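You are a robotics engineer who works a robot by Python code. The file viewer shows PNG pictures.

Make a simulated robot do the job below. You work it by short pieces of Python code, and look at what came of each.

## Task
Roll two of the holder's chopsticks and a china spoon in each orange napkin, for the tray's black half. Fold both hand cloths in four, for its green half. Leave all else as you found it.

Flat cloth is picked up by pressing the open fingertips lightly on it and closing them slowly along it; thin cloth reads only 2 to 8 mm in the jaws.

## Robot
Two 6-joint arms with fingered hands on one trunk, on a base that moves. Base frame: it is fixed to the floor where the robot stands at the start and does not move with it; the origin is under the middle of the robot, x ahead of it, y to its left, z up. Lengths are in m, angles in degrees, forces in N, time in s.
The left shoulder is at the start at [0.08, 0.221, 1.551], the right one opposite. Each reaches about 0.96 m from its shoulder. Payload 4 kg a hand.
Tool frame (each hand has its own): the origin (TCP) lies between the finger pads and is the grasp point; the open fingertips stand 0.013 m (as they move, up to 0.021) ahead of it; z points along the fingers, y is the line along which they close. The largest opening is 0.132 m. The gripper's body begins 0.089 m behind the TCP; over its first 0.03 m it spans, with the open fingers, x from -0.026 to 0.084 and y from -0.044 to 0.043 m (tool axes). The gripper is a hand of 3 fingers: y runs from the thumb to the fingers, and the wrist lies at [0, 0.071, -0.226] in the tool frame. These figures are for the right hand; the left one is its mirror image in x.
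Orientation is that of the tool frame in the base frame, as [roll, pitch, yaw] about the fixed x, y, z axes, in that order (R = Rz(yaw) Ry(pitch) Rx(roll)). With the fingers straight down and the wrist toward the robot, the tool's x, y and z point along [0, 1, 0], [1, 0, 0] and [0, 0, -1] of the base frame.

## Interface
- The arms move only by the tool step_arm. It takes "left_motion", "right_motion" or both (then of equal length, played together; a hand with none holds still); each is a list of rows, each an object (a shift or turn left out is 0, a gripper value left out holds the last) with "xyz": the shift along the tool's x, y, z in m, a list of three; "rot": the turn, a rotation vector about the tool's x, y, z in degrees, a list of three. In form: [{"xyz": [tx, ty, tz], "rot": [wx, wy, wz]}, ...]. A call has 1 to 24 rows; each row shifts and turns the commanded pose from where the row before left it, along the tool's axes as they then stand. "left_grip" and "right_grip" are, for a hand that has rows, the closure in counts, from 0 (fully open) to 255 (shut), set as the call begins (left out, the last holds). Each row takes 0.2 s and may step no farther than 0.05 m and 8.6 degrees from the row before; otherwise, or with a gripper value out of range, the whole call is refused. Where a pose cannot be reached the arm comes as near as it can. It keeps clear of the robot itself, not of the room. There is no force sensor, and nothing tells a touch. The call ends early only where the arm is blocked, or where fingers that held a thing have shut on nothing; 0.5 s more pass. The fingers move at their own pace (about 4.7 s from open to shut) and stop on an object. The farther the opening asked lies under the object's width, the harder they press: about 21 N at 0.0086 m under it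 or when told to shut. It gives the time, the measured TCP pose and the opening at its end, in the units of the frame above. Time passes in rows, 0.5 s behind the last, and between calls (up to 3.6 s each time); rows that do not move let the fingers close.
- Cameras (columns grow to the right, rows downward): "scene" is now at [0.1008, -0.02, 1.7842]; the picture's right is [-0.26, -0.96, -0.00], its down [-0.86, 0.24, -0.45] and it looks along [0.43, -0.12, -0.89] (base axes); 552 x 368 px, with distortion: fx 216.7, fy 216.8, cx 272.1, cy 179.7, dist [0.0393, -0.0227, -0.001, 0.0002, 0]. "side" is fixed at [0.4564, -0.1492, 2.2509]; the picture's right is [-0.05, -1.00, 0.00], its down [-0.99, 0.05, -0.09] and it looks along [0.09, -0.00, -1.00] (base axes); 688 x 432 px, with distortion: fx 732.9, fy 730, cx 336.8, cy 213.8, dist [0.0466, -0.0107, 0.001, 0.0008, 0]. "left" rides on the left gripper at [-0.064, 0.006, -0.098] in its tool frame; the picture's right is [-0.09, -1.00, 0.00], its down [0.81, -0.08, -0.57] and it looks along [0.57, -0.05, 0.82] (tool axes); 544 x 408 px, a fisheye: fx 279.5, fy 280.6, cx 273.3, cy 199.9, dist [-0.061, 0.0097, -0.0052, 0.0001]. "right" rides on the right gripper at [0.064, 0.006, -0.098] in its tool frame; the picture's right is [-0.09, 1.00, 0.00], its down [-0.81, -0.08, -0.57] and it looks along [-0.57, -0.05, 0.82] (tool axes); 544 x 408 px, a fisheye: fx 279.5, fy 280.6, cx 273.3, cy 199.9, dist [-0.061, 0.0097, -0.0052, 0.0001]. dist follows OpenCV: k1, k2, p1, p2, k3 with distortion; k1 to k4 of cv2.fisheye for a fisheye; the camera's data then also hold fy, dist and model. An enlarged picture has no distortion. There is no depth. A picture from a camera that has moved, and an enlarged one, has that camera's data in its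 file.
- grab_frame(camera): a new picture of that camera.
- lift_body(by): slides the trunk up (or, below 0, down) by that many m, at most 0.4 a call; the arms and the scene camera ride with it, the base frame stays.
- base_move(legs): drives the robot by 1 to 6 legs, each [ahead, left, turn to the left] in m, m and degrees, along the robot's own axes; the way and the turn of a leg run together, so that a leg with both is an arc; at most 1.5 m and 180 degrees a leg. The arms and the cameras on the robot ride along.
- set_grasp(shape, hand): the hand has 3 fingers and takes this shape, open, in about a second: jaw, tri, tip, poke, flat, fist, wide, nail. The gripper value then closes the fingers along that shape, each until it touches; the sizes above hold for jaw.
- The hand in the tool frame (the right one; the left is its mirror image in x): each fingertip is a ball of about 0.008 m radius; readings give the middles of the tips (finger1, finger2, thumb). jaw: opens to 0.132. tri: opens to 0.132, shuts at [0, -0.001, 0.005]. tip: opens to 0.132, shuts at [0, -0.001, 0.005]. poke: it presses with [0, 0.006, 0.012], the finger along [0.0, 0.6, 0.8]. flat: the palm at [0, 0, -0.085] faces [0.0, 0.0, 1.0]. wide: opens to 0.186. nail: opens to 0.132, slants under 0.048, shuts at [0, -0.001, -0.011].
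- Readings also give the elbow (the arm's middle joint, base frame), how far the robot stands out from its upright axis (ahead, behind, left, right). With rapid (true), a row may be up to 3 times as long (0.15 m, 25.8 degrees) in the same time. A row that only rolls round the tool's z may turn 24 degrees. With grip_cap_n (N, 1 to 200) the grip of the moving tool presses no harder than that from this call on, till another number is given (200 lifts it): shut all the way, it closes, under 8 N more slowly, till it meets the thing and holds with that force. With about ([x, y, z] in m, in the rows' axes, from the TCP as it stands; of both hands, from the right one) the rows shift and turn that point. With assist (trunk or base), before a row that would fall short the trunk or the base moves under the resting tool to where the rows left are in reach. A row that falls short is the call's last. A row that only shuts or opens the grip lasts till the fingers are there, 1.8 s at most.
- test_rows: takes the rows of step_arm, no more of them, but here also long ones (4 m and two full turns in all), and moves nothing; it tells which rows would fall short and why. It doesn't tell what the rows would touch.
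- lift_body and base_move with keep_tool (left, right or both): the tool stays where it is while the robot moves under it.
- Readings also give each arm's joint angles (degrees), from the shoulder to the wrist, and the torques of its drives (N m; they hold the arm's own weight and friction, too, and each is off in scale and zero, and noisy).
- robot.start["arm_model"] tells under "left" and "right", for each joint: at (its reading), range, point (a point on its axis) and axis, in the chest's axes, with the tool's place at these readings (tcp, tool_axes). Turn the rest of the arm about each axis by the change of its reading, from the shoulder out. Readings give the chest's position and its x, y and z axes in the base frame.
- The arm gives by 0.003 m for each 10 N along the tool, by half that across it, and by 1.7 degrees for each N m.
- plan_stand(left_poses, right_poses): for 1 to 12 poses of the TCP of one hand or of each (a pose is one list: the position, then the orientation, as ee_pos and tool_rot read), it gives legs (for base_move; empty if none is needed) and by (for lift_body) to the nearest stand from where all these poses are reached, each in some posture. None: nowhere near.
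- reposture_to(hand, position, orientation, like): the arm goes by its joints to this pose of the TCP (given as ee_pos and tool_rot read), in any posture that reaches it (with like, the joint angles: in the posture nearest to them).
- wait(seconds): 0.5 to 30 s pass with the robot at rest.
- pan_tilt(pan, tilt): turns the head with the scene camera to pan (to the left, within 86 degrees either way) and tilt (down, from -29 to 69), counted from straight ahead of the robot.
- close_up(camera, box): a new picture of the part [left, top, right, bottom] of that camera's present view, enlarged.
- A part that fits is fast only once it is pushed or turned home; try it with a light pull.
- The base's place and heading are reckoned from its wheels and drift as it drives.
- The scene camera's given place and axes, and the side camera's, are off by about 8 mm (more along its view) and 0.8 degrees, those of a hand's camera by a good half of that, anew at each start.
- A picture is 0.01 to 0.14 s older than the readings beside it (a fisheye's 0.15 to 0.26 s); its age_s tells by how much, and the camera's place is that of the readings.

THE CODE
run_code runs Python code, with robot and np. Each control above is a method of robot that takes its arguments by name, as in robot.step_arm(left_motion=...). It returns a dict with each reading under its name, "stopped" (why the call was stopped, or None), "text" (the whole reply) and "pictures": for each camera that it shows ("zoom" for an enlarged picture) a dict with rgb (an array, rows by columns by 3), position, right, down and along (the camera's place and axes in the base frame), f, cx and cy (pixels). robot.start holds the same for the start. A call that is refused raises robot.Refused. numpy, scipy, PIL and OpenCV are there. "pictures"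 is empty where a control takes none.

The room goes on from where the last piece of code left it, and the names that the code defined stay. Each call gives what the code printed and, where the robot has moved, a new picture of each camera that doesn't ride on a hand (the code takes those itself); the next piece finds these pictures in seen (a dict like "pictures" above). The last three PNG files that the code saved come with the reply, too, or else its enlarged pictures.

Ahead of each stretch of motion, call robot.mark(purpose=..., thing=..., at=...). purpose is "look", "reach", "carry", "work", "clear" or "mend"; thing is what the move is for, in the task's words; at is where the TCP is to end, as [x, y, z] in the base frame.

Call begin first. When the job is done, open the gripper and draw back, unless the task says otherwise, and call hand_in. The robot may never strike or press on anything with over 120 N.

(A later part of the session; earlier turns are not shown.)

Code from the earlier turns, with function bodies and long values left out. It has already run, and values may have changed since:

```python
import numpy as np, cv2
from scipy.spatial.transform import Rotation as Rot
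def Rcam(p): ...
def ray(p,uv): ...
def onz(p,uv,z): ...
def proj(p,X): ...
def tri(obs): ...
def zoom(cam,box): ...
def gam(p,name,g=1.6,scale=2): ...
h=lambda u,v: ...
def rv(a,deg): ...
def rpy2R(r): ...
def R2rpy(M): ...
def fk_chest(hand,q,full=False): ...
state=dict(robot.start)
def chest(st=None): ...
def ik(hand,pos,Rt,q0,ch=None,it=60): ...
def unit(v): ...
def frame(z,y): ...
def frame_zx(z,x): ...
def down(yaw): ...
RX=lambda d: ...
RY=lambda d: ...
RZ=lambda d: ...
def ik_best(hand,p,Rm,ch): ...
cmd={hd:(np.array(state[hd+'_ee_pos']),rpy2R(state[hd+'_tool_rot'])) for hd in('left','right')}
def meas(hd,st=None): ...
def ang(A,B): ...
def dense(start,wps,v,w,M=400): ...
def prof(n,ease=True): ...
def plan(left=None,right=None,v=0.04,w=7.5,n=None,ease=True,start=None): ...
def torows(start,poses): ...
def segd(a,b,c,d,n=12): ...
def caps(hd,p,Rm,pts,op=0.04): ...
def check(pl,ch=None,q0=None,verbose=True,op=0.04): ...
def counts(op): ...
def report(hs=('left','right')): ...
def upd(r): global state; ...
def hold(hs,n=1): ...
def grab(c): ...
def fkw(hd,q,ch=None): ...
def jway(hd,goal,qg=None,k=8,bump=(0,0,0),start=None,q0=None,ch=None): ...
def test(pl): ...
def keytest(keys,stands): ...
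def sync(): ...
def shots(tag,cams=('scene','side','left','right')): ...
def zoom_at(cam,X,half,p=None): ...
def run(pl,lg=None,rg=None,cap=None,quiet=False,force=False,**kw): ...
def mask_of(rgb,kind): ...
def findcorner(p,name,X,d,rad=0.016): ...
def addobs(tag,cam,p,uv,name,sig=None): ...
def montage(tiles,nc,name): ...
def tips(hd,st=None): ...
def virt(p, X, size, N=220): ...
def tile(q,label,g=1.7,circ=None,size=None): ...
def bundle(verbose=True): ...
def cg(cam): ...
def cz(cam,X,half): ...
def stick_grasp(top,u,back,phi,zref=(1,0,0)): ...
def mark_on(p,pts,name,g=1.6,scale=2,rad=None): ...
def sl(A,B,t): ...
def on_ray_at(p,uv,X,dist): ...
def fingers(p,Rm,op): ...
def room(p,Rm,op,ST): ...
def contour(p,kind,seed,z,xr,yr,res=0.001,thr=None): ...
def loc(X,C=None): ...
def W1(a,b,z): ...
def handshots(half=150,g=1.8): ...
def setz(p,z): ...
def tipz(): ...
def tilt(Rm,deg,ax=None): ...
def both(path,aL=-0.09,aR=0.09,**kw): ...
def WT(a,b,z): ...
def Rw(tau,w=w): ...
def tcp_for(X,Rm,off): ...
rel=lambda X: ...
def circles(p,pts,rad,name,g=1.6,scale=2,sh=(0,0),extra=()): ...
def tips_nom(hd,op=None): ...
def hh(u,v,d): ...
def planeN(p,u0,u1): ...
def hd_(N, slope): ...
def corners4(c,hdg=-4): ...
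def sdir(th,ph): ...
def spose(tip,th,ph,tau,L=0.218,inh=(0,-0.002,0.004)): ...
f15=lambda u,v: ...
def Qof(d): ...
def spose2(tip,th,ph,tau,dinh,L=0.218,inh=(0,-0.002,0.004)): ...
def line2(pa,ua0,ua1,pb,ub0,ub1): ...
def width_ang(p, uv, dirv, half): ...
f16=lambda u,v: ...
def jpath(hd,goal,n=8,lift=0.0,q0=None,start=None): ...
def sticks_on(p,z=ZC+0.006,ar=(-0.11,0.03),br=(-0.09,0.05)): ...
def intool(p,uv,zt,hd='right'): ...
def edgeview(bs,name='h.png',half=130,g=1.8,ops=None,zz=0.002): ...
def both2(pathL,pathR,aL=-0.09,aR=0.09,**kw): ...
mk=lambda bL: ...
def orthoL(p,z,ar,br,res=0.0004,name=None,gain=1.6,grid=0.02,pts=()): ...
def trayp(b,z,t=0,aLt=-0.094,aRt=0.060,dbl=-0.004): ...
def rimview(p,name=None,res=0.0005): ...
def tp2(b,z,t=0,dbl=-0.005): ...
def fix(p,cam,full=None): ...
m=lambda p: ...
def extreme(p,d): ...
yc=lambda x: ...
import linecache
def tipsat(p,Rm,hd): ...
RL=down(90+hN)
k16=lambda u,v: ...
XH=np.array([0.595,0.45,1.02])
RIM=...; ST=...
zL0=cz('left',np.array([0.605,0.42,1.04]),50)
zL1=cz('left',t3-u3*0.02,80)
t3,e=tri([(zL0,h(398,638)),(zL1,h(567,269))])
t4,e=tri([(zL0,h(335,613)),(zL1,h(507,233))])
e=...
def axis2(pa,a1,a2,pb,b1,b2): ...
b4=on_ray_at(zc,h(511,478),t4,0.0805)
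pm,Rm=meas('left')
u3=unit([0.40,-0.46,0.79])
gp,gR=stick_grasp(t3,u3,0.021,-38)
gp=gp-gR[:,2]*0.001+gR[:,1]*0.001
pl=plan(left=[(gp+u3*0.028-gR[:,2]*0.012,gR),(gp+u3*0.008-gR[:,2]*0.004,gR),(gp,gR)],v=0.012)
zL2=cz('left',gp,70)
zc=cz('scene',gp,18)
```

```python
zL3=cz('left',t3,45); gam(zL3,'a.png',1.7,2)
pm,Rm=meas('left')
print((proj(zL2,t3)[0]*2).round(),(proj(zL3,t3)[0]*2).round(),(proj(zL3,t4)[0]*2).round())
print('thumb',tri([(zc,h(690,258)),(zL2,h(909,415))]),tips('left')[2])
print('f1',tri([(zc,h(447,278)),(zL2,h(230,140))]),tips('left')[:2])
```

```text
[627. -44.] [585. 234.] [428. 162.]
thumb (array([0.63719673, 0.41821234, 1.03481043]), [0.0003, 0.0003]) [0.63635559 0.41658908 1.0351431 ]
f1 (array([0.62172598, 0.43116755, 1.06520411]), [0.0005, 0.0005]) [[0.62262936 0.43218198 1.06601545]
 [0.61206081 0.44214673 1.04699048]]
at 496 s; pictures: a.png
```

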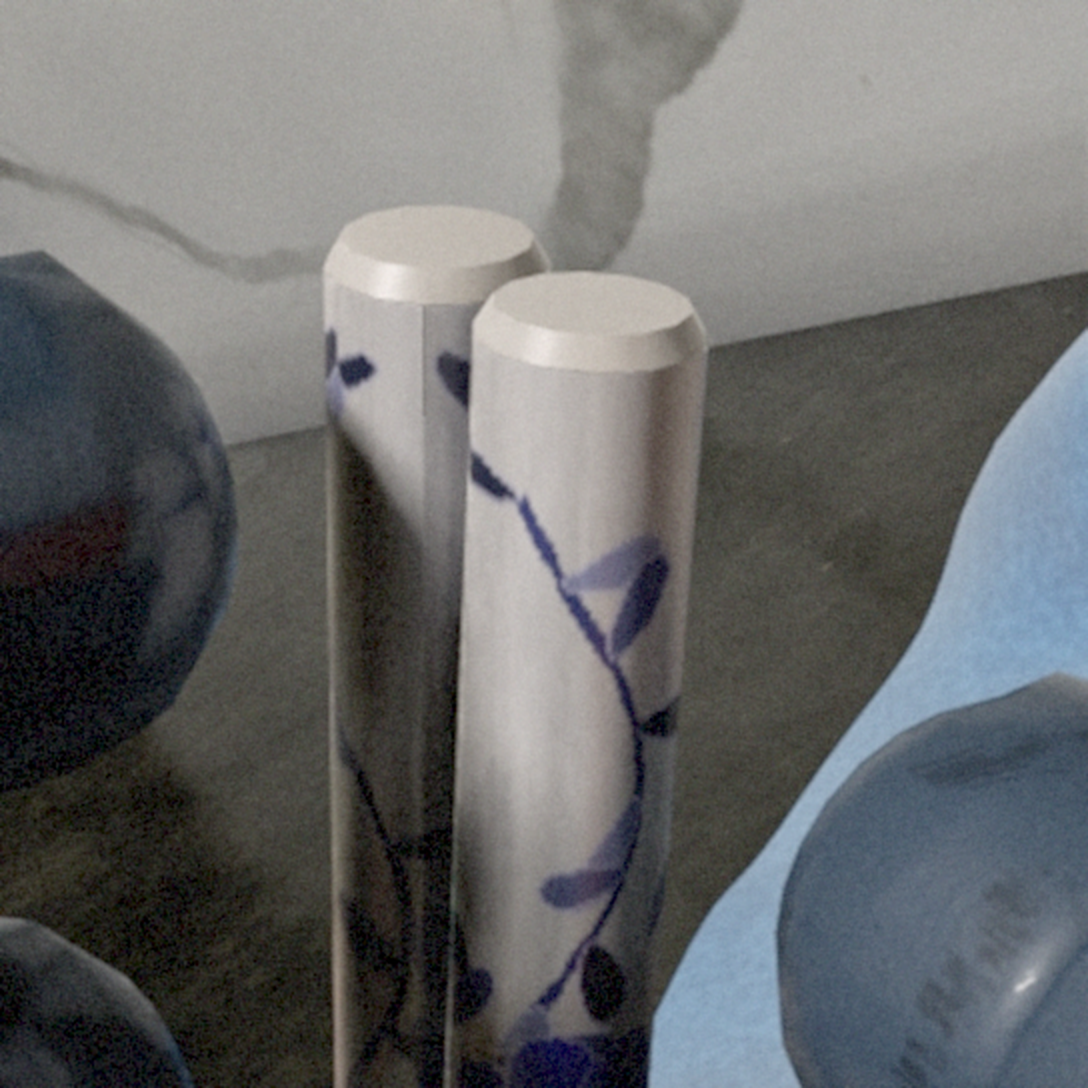

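```python
t3n,e=tri([(zc,h(570,169)),(zL3,h(590,304)),(zL1,h(567,269)),(zL0,h(398,638))]); print(t3n,e,Rm.T@(t3n-pm))
t4n,e=tri([(zc,h(502,162)),(zL3,h(437,236)),(zL1,h(507,233)),(zL0,h(335,613))]); print(t4n,e,Rm.T@(t4n-pm))
t3m,e=tri([(zc,h(570,169)),(zL3,h(590,304))]); print(Rm.T@(t3m-pm),e); t4m,e=tri([(zc,h(502,162)),(zL3,h(437,236))]); print(Rm.T@(t4m-pm),e)
u_,ang=axis2(zc,(570,169),(582,470),zL2,(630,5),(590,780)); print(u_,ang,Rm.T@u_)
print(intool(zL2,h(590,780),0.005,'left'),intool(zL2,h(607,400),0.005,'left'),intool(zL3,h(590,304),0.005,'left'))
```

```text
[0.63745365 0.41953943 1.06050141] [0.0006, 0.0004, 0.001, 0.0009] [-0.0193024  -0.00143193  0.00748131]
[0.63884571 0.42626461 1.0633168 ] [0.0005, 0.0003, 0.001, 0.0008] [-0.01900243  0.00323156  0.01324795]
[-0.01910273 -0.00140257  0.00688634] [0.0, 0.0]
[-0.01875558  0.00325409  0.01284542] [0.0001, 0.0001]
[ 0.36640352 -0.4275812   0.82639142] 33.61477862251392 [-0.9979406   0.06382024 -0.00644463]
[ 0.02517767 -0.0041297   0.005     ] [ 0.00049803 -0.00242663  0.005     ] [-0.01973246 -0.00128558  0.005     ]
at 496 s; pictures: none, as the robot has not moved
```

```python
sync(); u3=u_; t3=t3n; t4=t4n
gR=Rm@rv([0,0,1],-3.6); gp=pm+Rm@[0.0025,-0.0014,0.0030]
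run(plan(left=[(gp,gR)],n=2,ease=False),quiet=True)
run(hold(['left']),lg=255,cap=10); print(state['left_fingertips'])
zL2=cz('left',gp,90); mark_on(zL2,list(tips('left')),'a.png',g=1.7,scale=2)
zc=cz('scene',gp,18); mark_on(zc,list(tips('left')),'b.png',g=1.7,scale=2)
```

```text
Traceback (most recent call last):
  File "code288", line 3, in <module>
    run(plan(left=[(gp,gR)],n=2,ease=False),quiet=True)
        ~~~~^^^^^^^^^^^^^^^^^^^^^^^^^^^^^^^
  File "code10", line 25, in plan
    D={hd:dense(start[hd],wp,v,w) for hd,wp in(('left',left),('right',right)) if wp is not None}
          ~~~~~^^^^^^^^^^^^^^^^^^
  File "code10", line 12, in dense
    for i in range(1,len(Ps)): c.append(c[-1]+max(np.linalg.norm(Ps[i]-Ps[i-1])/v,ang(Rs[i-1],Rs[i])/w,1e-3))
                                                                                  ~~~^^^^^^^^^^^^^^^
TypeError: 'numpy.float64' object is not callable
at 496 s; pictures: none, as the robot has not moved
```

```python
src=[l for n in range(1,20) for l in linecache.getlines('code%d'%n) if l.startswith('def ang(') or l.startswith('ang=')]; print(src)
def ang(A,B): return np.degrees(np.linalg.norm(Rot.from_matrix(A.T@B).as_rotvec()))
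run(plan(left=[(gp,gR)],n=2,ease=False),quiet=True)
run(hold(['left']),lg=255,cap=10); print(state['left_fingertips'])
zL2=cz('left',gp,90); mark_on(zL2,list(tips('left')),'a.png',g=1.7,scale=2)
zc=cz('scene',gp,18); mark_on(zc,list(tips('left')),'b.png',g=1.7,scale=2)
```

```text
['def ang(A,B): return np.degrees(np.linalg.norm(Rot.from_matrix(A.T@B).as_rotvec()))\n']
left at [0.626  0.4268 1.0435] err mm [0.7 0.3 0.3] deg 0.35 open 0.0006 q [ 13.  -9.  90.  19. -10.  42.] tau [-0.97  5.87  9.86 -0.07  0.96 -0.03]
t 498.7 chest [0.0432, 0.0193, 1.5463] stopped None
[[-0.0121, 0.0044, 0.0042], [0.0123, 0.0041, 0.003], [0.0001, -0.0038, 0.0015]]
at 499 s; pictures: scene, side, a.png, b.png
```

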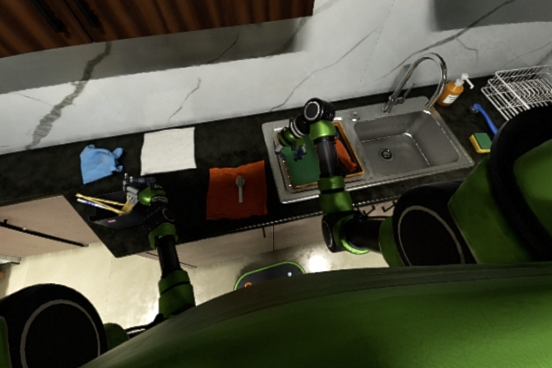

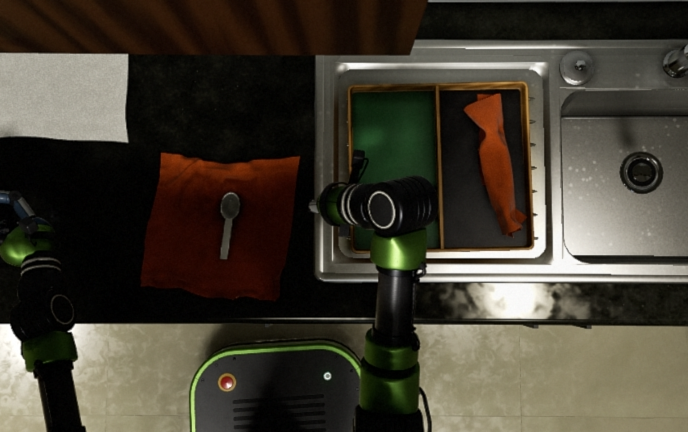

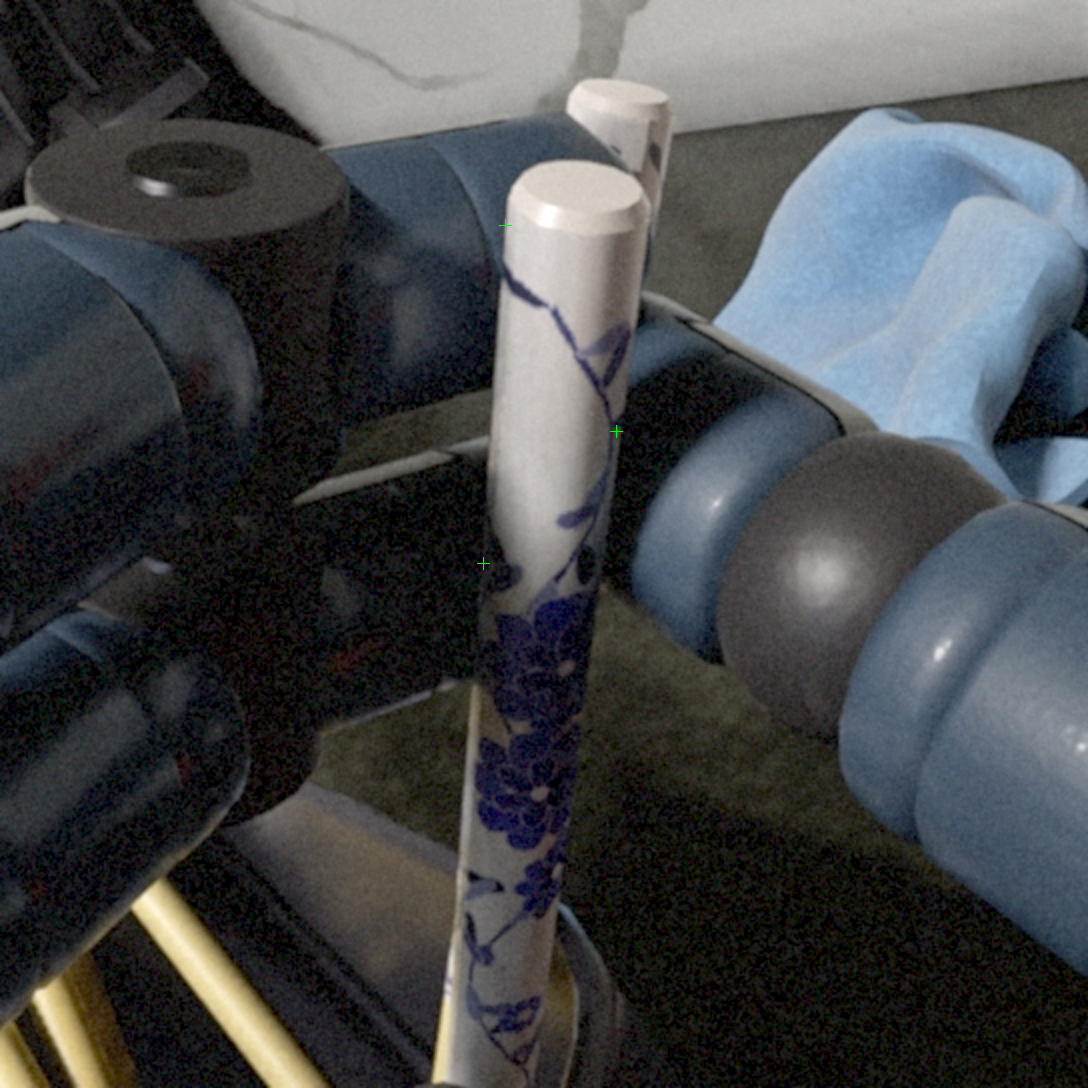

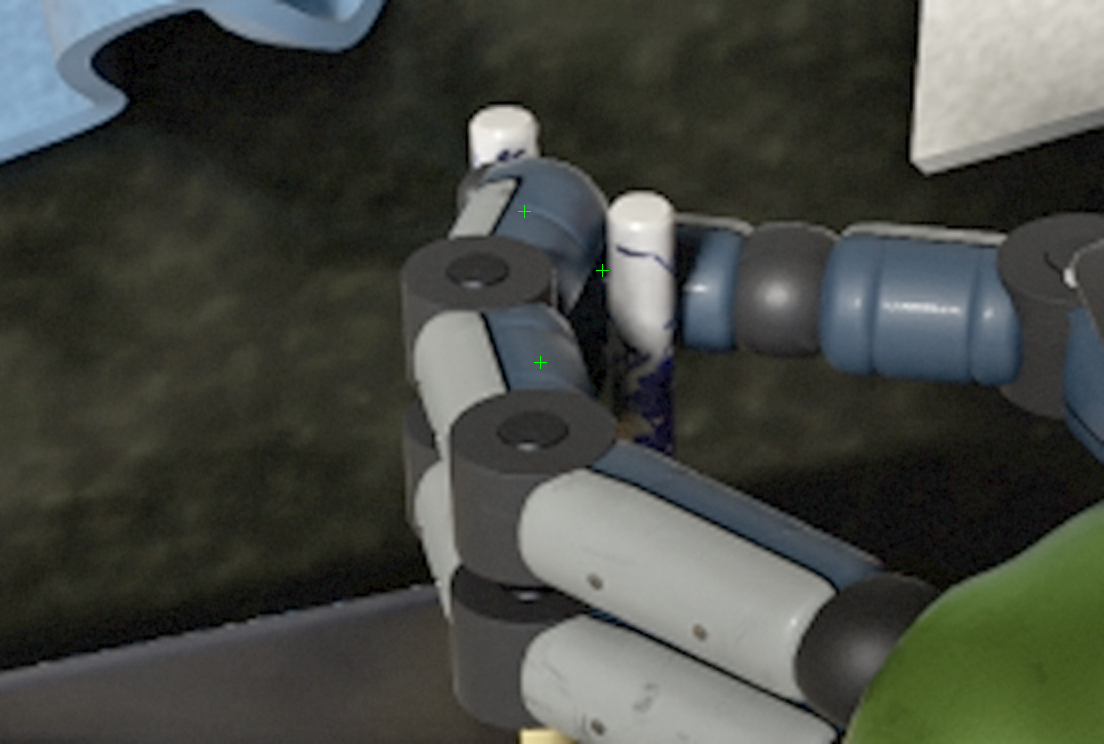

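```python
pm,Rm=meas('left')
t3,e=tri([(zc,h(641,206)),(zL2,h(578,183))]); print(t3,e,Rm.T@(t3-pm))
t4,e=tri([(zc,h(503,118)),(zL2,h(620,95))]); print(t4,e,Rm.T@(t4-pm))
u3,an_=axis2(zc,(641,206),(645,440),zL2,(578,183),(495,1050)); print(u3,an_,Rm.T@u3)
zh=cz('scene',np.array([0.58,0.52,0.98]),42); gam(zh,'a.png',1.9,2)
gam(cg('left'),'b.png',1.8,2)
```

```text
[0.62403623 0.4094226  1.06143162] [0.0002, 0.0002] [-0.02150314  0.001193   -0.01278925]
[0.64569836 0.42994624 1.05648519] [0.0001, 0.0001] [-0.01663822 -0.00252827  0.01683202]
[ 0.33646615 -0.44288388  0.83105018] 34.86580922729896 [-0.9993508   0.01213488 -0.03392239]
at 499 s; pictures: a.png, b.png
```

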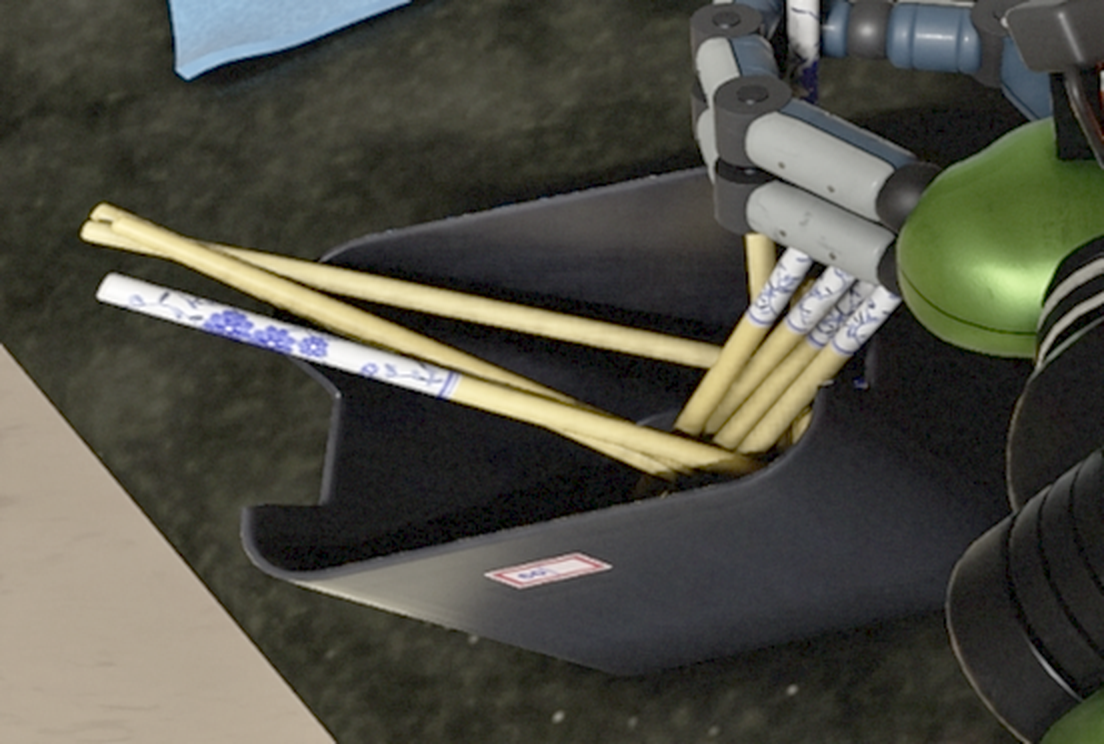

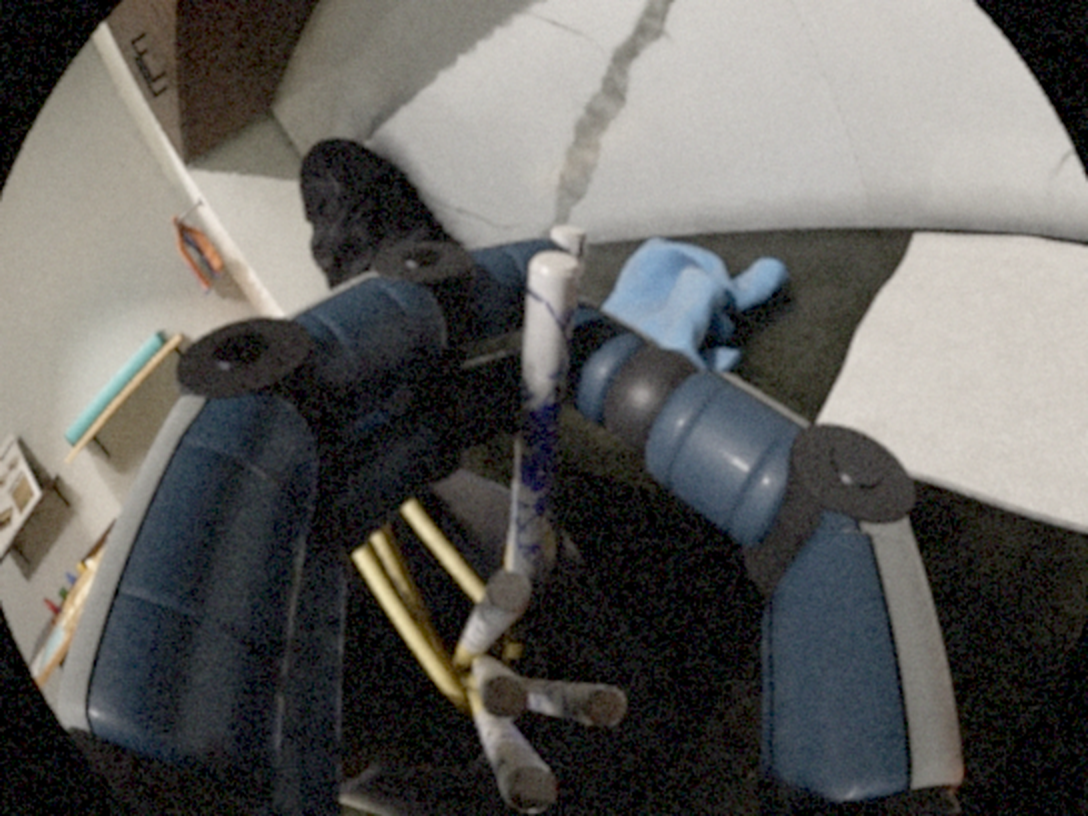

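```python
fL=cg('left')
o=Rm.T@(fL['position']-pm)
d3=np.linalg.norm(t3-fL['position']); print(d3)
zN=cz('left',fL['position']+ray(fL,h(530,690))[0]*0.1,75); gam(zN,'a.png',2.0,2); print(zN['f'],zN['rgb'].shape)
mark_on(zh,RIM,'b.png',g=1.9,scale=2)
```

```text
0.07991007248360185
777.8 (544, 544, 3)
at 499 s; pictures: a.png, b.png
```

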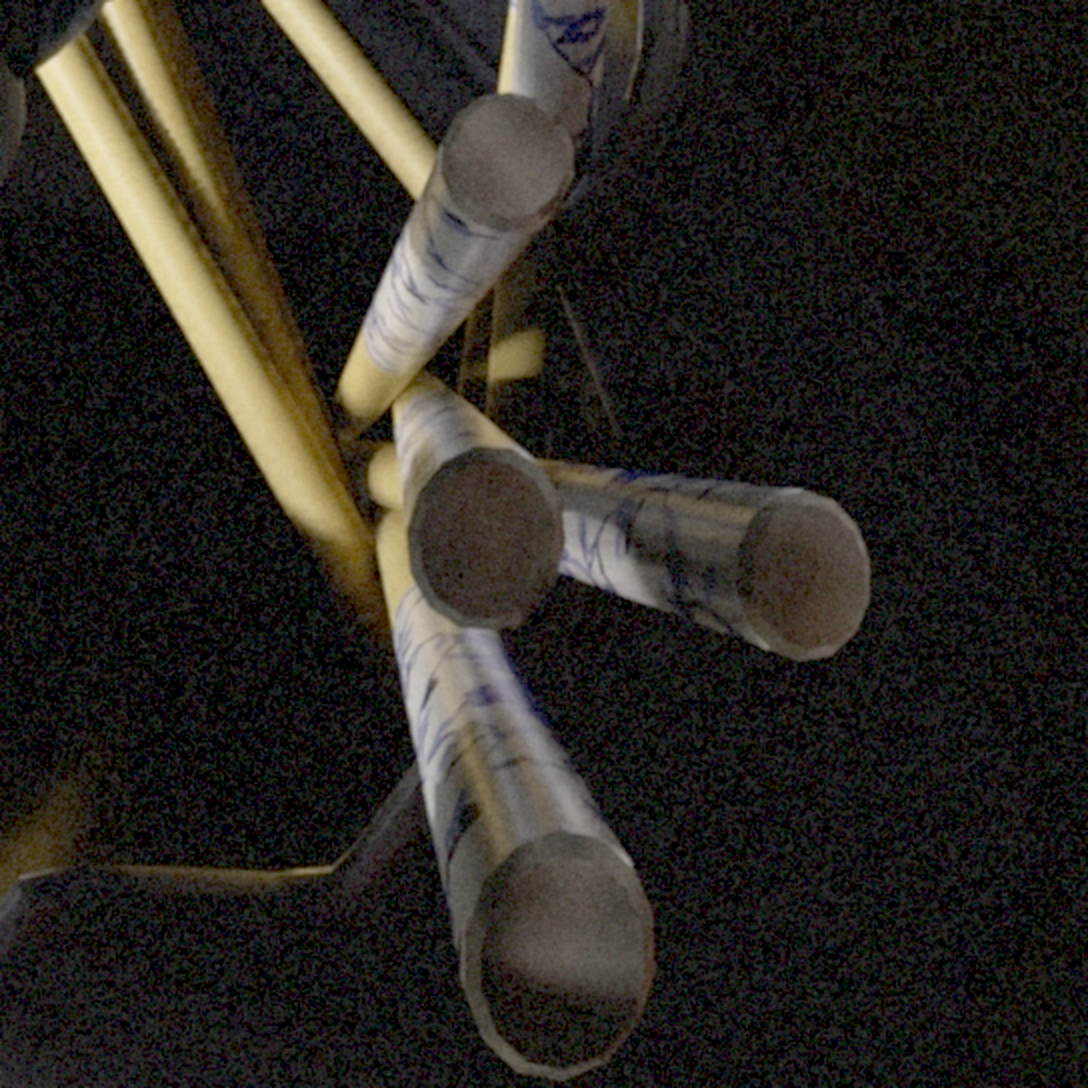

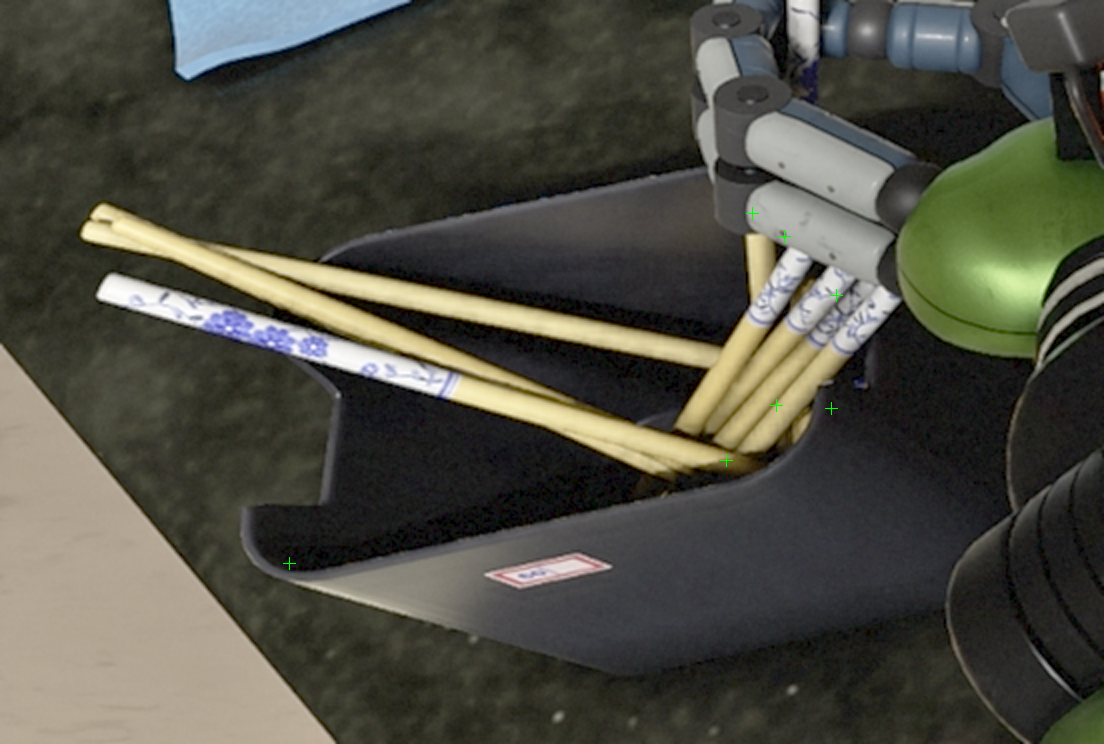

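```python
ST={'c3':(t3-u3*0.12,t3),'c4':(t4-unit([0.45,-0.4,0.8])*0.12,t4)}
for nm,uv,wd,band in(('c7',(507,160),133,(763,316)),('c5',(487,538),156,(805,327)),('c6',(803,574),135,(823,336)),('c2',(557,957),192,(846,345))):
    d_=ray(zN,h(*uv))[0]; X=zN['position']+d_*(777.8*0.0072/(wd/2))/(d_@zN['along'])
    b_=on_ray_at(zh,h(*band),X,0.0805)[0]; u=unit(X-b_); ST[nm]=(X-u*0.12,X); print(nm,X.round(4),(Rm.T@(X-pm)).round(4),u.round(2))
oth={k:v for k,v in ST.items() if k not in('c3','c4')}
for dx in(0.001,0.004):
    g_=pm+Rm@[dx,0.001,-0.0155]
    print(dx,[ (np.round(room(g_,Rm,op,oth)[0],4),room(g_,Rm,op,oth)[1]) for op in(0.016,0.007,0.0)], room(pm,Rm,0.0,oth))
```

```text
c7 [0.589  0.4141 1.0249] [ 0.0236  0.004  -0.0361] [ 0.13 -0.71  0.69]
c5 [0.5753 0.4031 1.0212] [ 0.027   0.0037 -0.0538] [ 0.02 -0.72  0.69]
c6 [0.5839 0.4012 1.0018] [ 0.039  -0.0134 -0.0496] [ 0.09 -0.78  0.62]
c2 [0.5671 0.3895 1.0201] [ 0.0251  0.0001 -0.0692] [ 0.03 -0.74  0.67]
0.001 [(np.float64(0.0186), 'c7'), (np.float64(0.0165), 'c7'), (np.float64(0.0149), 'c7')] (np.float64(0.025660794481667276), 'c7')
0.004 [(np.float64(0.0175), 'c7'), (np.float64(0.0154), 'c7'), (np.float64(0.0137), 'c7')] (np.float64(0.025660794481667276), 'c7')
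at 499 s; pictures: none, as the robot has not moved
```

```python
robot.mark(purpose='mend',thing='third chopstick, pinched anew',at=(pm+Rm@[0.002,0.001,-0.015]).round(3).tolist())
sync(); gR=Rm@rv([0,1,0],-1.9); gp=pm+Rm@[0.002,0.001,-0.0150]
pl={'left':[(pm+(gp-pm)*s,sl(Rm,gR,s)) for s in(0.1,0.4,0.75,1.0)]}
run(pl,lg=counts(0.015))
pm,Rm=meas('left')
zL2=cz('left',gp,100); mark_on(zL2,[t3,t3-u3*0.05]+list(tips('left')),'a.png',g=1.7,scale=2)
zc=cz('scene',gp,18); mark_on(zc,[t3,t3-u3*0.03]+list(tips('left')),'b.png',g=1.7,scale=2)
print(Rm.T@(t3-pm),Rm.T@u3)
```

```text
left at [0.6136 0.4176 1.0417] err mm [-0.3 -0.2 -0.1] deg 0.49 open 0.0143 q [ 12. -11.  90.  24.  -8.  35.] tau [-1.54  4.23  9.96  0.01  1.1  -0.01]
t 500.1 chest [0.0432, 0.0193, 1.5463] stopped None
[-0.02355982  0.00022738  0.00316302] [-0.99986842  0.01343907 -0.00908446]
at 500 s; pictures: scene, side, a.png, b.png
```

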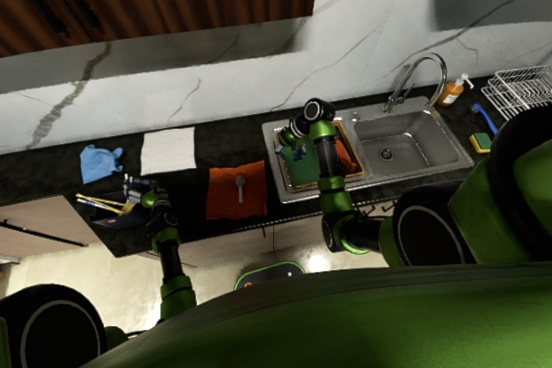

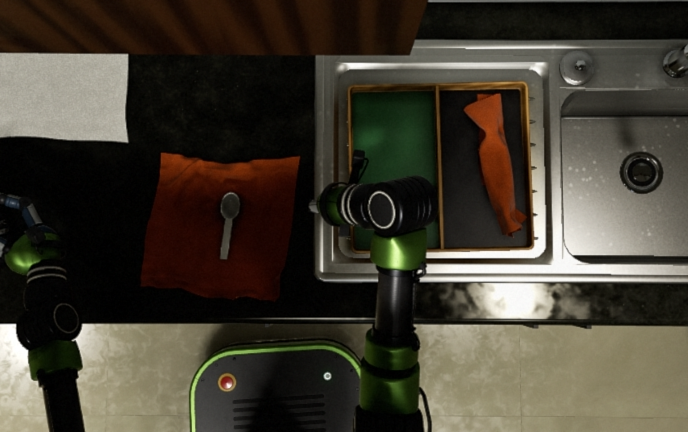

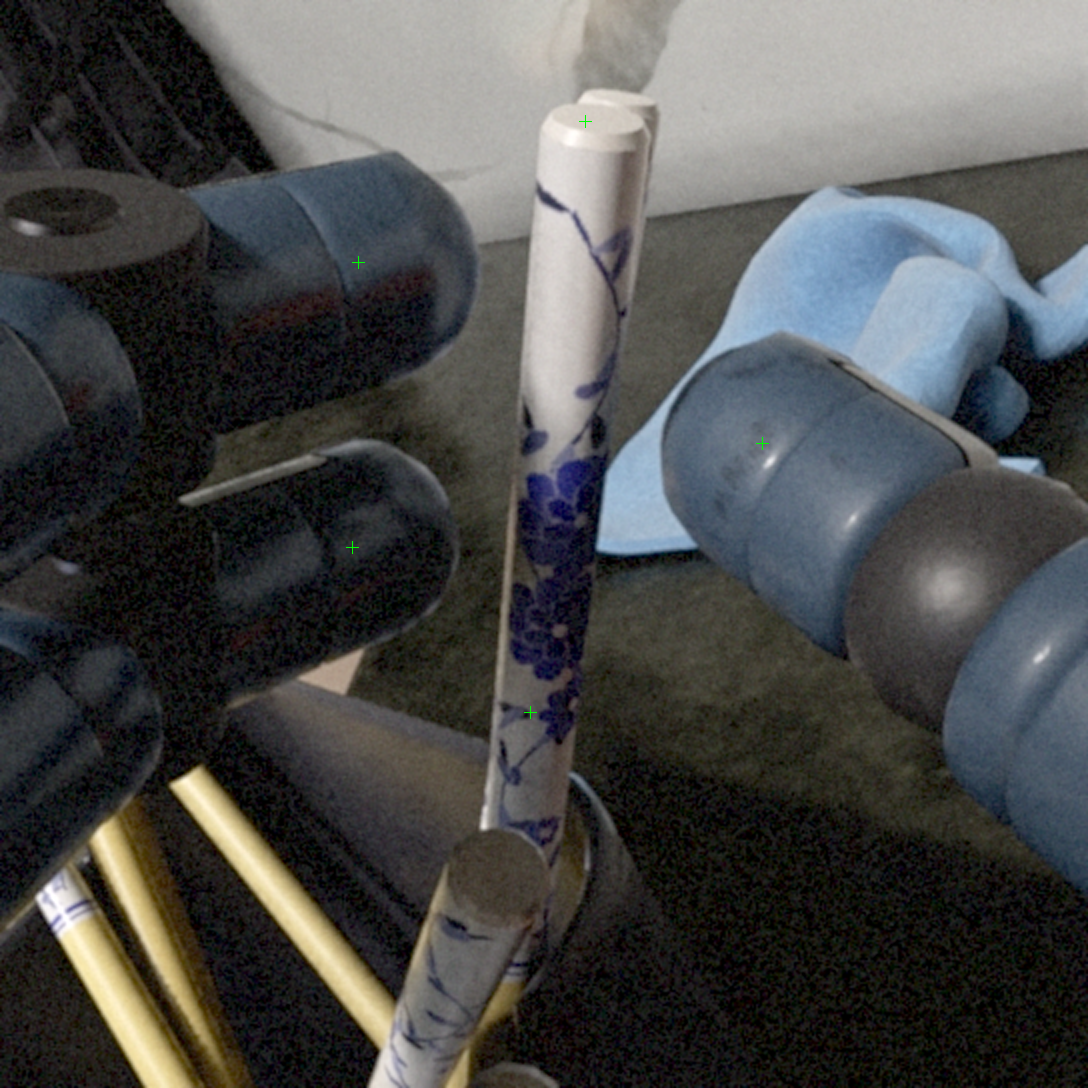

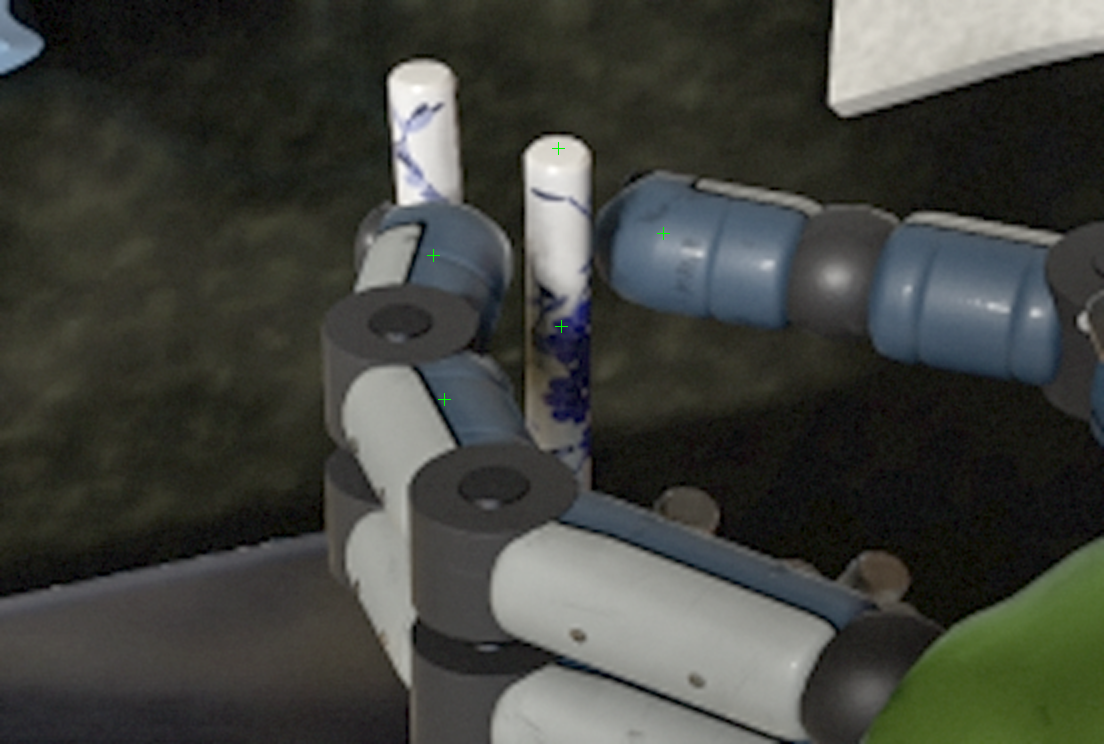

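```python
run(hold(['left']),lg=255,cap=10); print(state['left_fingertips'])
pm,Rm=meas('left')
zL2=cz('left',gp,100); mark_on(zL2,list(tips('left')),'a.png',g=1.7,scale=2)
zc=cz('scene',gp,18); mark_on(zc,list(tips('left')),'b.png',g=1.7,scale=2)
```

```text
left at [0.6136 0.4175 1.0418] err mm [-0.3 -0.3 -0. ] deg 0.46 open 0.0028 q [ 12. -11.  90.  24.  -8.  35.] tau [-0.52  5.33  9.56 -0.02  1.09 -0.07]
t 501.5 chest [0.0432, 0.0192, 1.5463] stopped None
[[-0.0112, 0.0087, 0.006], [0.0122, 0.0096, 0.0049], [-0.0003, -0.0103, 0.0031]]
at 502 s; pictures: scene, side, a.png, b.png
```

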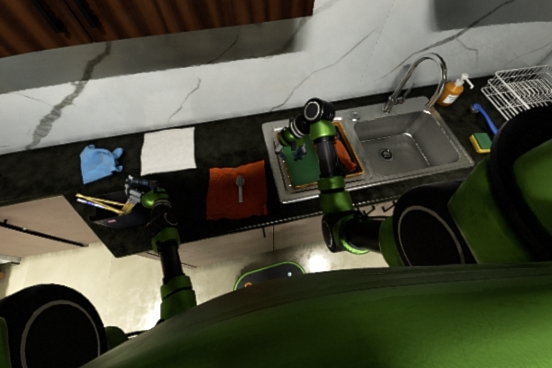

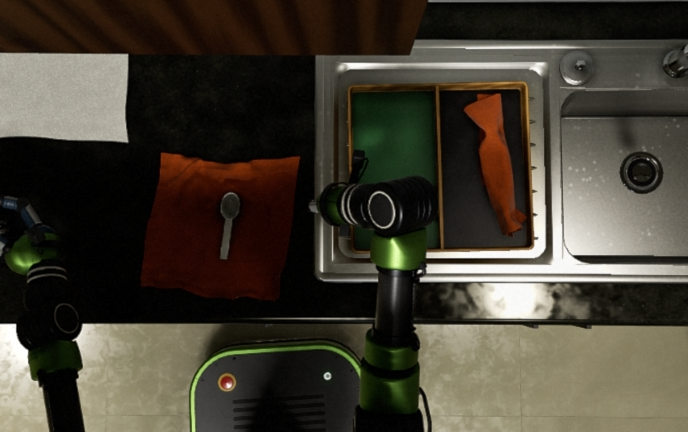

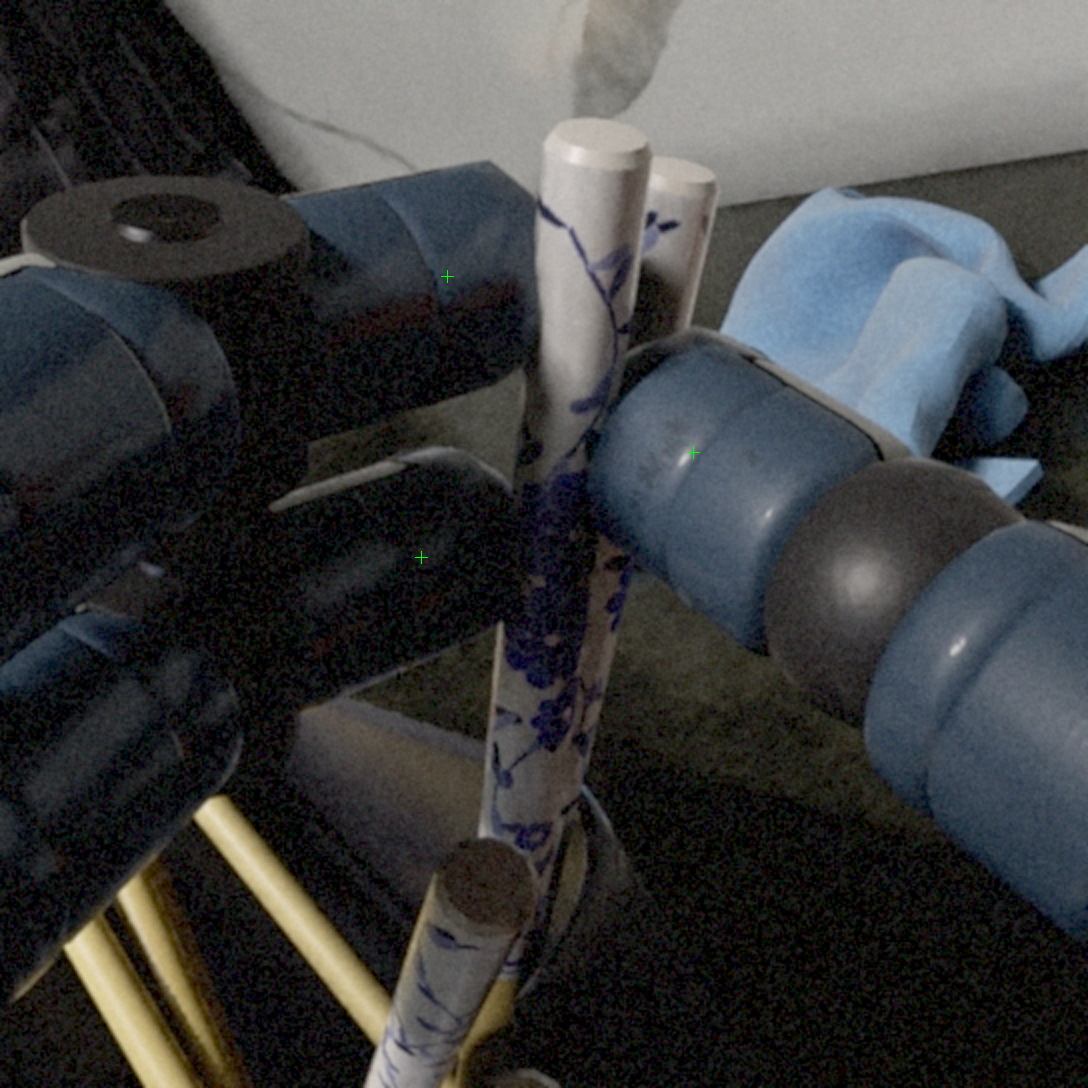

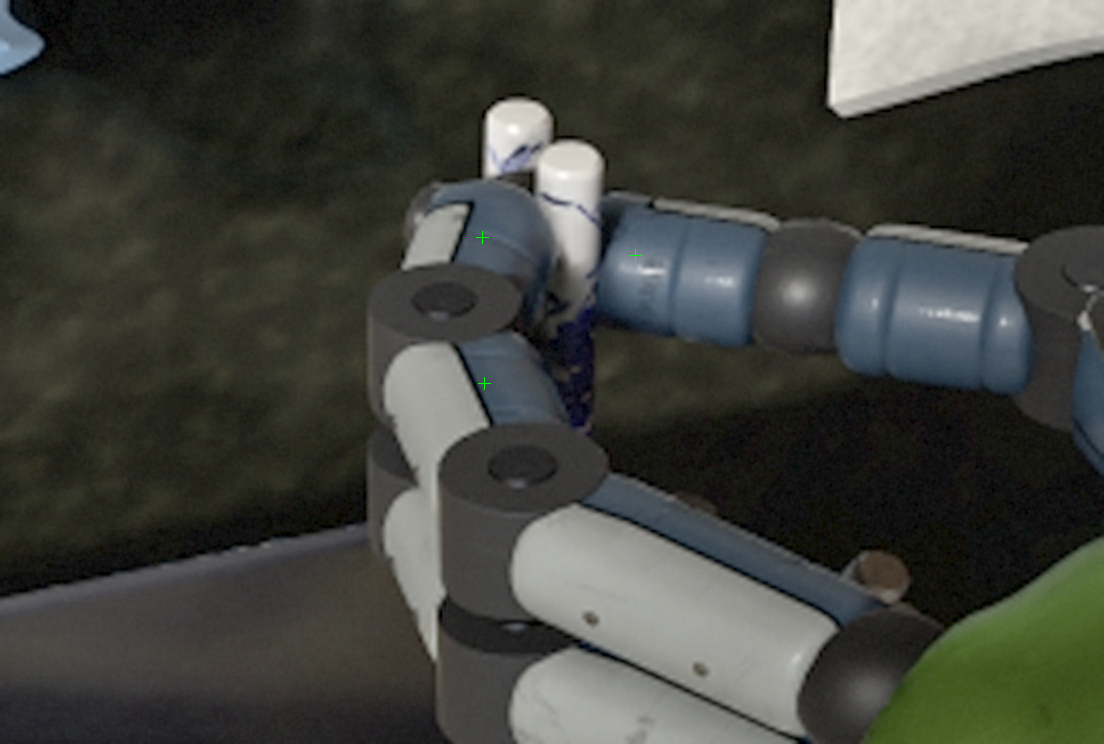

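```python
t3,e=tri([(zc,h(570,155)),(zL2,h(597,137))]); print(Rm.T@(t3-pm),e)
u3,an_=axis2(zc,(570,155),(562,400),zL2,(597,137),(520,830)); print(u3,Rm.T@u3)
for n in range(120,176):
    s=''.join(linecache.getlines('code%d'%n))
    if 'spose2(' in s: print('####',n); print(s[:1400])
```

```text
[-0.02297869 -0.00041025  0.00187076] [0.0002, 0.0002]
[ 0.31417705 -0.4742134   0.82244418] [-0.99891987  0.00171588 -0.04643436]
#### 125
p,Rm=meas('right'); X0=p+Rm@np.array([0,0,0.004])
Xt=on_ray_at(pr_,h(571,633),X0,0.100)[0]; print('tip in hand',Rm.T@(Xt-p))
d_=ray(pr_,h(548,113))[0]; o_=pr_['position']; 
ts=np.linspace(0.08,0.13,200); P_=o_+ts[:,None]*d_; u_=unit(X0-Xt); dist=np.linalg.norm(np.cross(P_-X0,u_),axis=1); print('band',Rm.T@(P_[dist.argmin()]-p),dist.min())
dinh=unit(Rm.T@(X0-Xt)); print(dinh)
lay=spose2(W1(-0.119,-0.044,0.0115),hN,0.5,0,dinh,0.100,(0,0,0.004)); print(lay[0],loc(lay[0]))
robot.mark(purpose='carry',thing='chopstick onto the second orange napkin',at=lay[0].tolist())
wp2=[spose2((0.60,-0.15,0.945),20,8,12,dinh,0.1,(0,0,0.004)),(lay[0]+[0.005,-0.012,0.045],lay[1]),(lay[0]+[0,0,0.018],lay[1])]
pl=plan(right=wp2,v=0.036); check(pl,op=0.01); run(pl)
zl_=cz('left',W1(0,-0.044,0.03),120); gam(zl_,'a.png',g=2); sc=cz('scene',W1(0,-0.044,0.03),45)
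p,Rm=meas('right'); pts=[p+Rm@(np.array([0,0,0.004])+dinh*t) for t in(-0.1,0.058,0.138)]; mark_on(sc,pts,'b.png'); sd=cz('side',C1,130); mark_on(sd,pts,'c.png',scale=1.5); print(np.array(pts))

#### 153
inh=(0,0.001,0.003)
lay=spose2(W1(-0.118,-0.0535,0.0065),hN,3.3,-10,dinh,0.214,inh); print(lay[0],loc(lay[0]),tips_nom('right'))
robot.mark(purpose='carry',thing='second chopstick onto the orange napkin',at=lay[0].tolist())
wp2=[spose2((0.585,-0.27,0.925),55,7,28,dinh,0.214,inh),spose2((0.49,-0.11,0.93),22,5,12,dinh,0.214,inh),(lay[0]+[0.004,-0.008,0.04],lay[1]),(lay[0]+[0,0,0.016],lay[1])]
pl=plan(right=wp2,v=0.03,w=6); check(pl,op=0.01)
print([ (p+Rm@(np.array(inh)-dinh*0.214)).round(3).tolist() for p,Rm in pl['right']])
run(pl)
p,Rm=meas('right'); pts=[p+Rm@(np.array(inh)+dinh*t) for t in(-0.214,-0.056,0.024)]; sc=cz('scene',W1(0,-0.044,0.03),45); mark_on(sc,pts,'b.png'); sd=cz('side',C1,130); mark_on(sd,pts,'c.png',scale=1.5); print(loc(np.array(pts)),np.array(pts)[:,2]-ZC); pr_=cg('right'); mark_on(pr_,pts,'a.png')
at 502 s; pictures: none, as the robot has not moved
```

```python
sync(); p0,R0=cmd['left']
def rollabout(R0,u,deg): return rv(-u,deg)@R0
Rlay=RL@rv([0,1,0],1.0); lay1=W1(0.094,-0.0445,0.0145)
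R1=rollabout(R0,u3,22); R2=rollabout(R0,u3,55)
wl=[(p0+u3*0.05,rollabout(R0,u3,2)),(p0+u3*0.13,R1),(p0+u3*0.205,R2),([0.66,0.17,1.10],sl(R2,Rlay,0.4)),(lay1+[0,0.015,0.085],sl(R2,Rlay,0.93)),(lay1+[0,0,0.035],Rlay)]
pl=plan(left=wl,v=0.026,w=7.5); check({**pl,'right':[cmd['right']]*len(pl['left'])},op=0.005); test(pl)
for p,Rm_ in pl['left']: print((p+Rm_@[0.215,0,0.012]).round(3).tolist(),end=' ')
```

```text
left 29 rows; ik err 0.0000 0.0 qmin [-18. -11.  35.   8. -99.  33.] qmax [ 22.  38. 117.  50. -10.  90.] end [-18.  38.  35.  42. -74.  85.] dq 12.0
   near: {'c2': (-0.02, 'fing', 0), 'c5': (-0.012, 'fing', 0), 'c3': (0.013, 'fing', 0)}
right 29 rows; ik err 0.0000 0.0 qmin [   6.   10.  103.   41. -104.  109.] qmax [   6.   10.  103.   41. -104.  109.] end [   6.   10.  103.   41. -104.  109.] dq 0.0
   near: {}
   arm-arm 0.12 ('palm', 'thumb', 25)
every row is in reach
left fingertips at the last pose, as now bent (base frame): [[0.664, 0.047, 0.996], [0.642, 0.054, 0.992], [0.648, 0.032, 0.995]]
[0.551, 0.516, 0.875] [0.558, 0.505, 0.892] [0.566, 0.493, 0.913] [0.574, 0.481, 0.934] [0.582, 0.469, 0.955] [0.59, 0.457, 0.975] [0.597, 0.449, 0.994] [0.604, 0.442, 1.011] [0.609, 0.434, 1.025] [0.612, 0.425, 1.032] [0.595, 0.402, 1.032] [0.579, 0.377, 1.024] [0.565, 0.354, 1.014] [0.552, 0.332, 1.003] [0.54, 0.31, 0.993] [0.529, 0.288, 0.982] [0.518, 0.266, 0.973] [0.506, 0.243, 0.966] [0.494, 0.218, 0.962] [0.483, 0.193, 0.958] [0.473, 0.168, 0.955] [0.464, 0.143, 0.952] [0.456, 0.119, 0.949] [0.449, 0.096, 0.946] [0.444, 0.075, 0.941] [0.441, 0.058, 0.934] [0.439, 0.049, 0.92] [0.439, 0.043, 0.908] [0.439, 0.041, 0.903]
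at 502 s; pictures: scene, side
```

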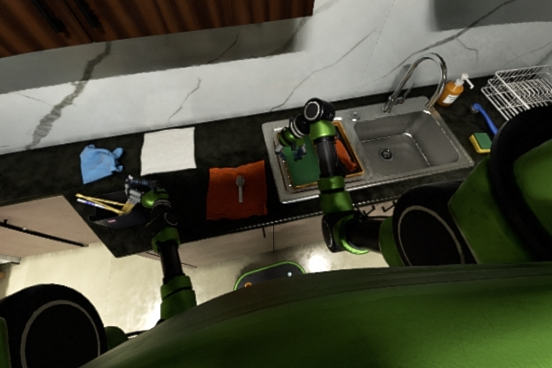

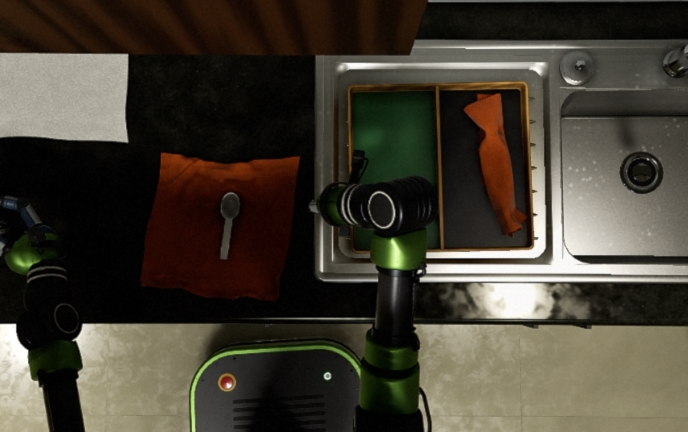

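```python
robot.mark(purpose='carry',thing='third chopstick to the second napkin',at=lay1.round(3).tolist())
pe=p0+u3*0.205
wl=[(p0+u3*0.05,rollabout(R0,u3,2)),(p0+u3*0.13,R1),(pe,R2),(pe+[0.008,-0.06,-0.003],sl(R2,Rlay,0.08)),([0.67,0.16,1.10],sl(R2,Rlay,0.45)),(lay1+[0,0.015,0.085],sl(R2,Rlay,0.93)),(lay1+[0,0,0.035],Rlay)]
PL=plan(left=wl,v=0.026,w=7.5)
print([(p+Rm_@[0.215,0,0.012]).round(3).tolist() for p,Rm_ in PL['left'][7:16]])
run({'left':PL['left'][:6]}); print(state['left_fingertips'])
zh=cz('scene',np.array([0.60,0.45,1.03]),45); gam(zh,'a.png',1.9,2); gam(cg('left'),'b.png',1.8,2)
```

```text
[[0.601, 0.443, 1.01], [0.606, 0.436, 1.024], [0.611, 0.427, 1.032], [0.61, 0.406, 1.034], [0.606, 0.38, 1.035], [0.598, 0.353, 1.036], [0.58, 0.327, 1.031], [0.564, 0.307, 1.02], [0.549, 0.289, 1.007]]
left at [0.655  0.3539 1.1514] err mm [-0.4 -0.6  0.2] deg 0.47 open 0.0028 q [ 14.  -8. 115.  31. -53.  34.] tau [-0.28  5.75 10.28  0.44  0.96 -0.05]
t 503.3 chest [0.0436, 0.0194, 1.5463] stopped None
[[-0.0122, 0.0096, 0.005], [0.0122, 0.0096, 0.0049], [-0.0003, -0.0103, 0.0031]]
at 503 s; pictures: scene, side, a.png, b.png
```

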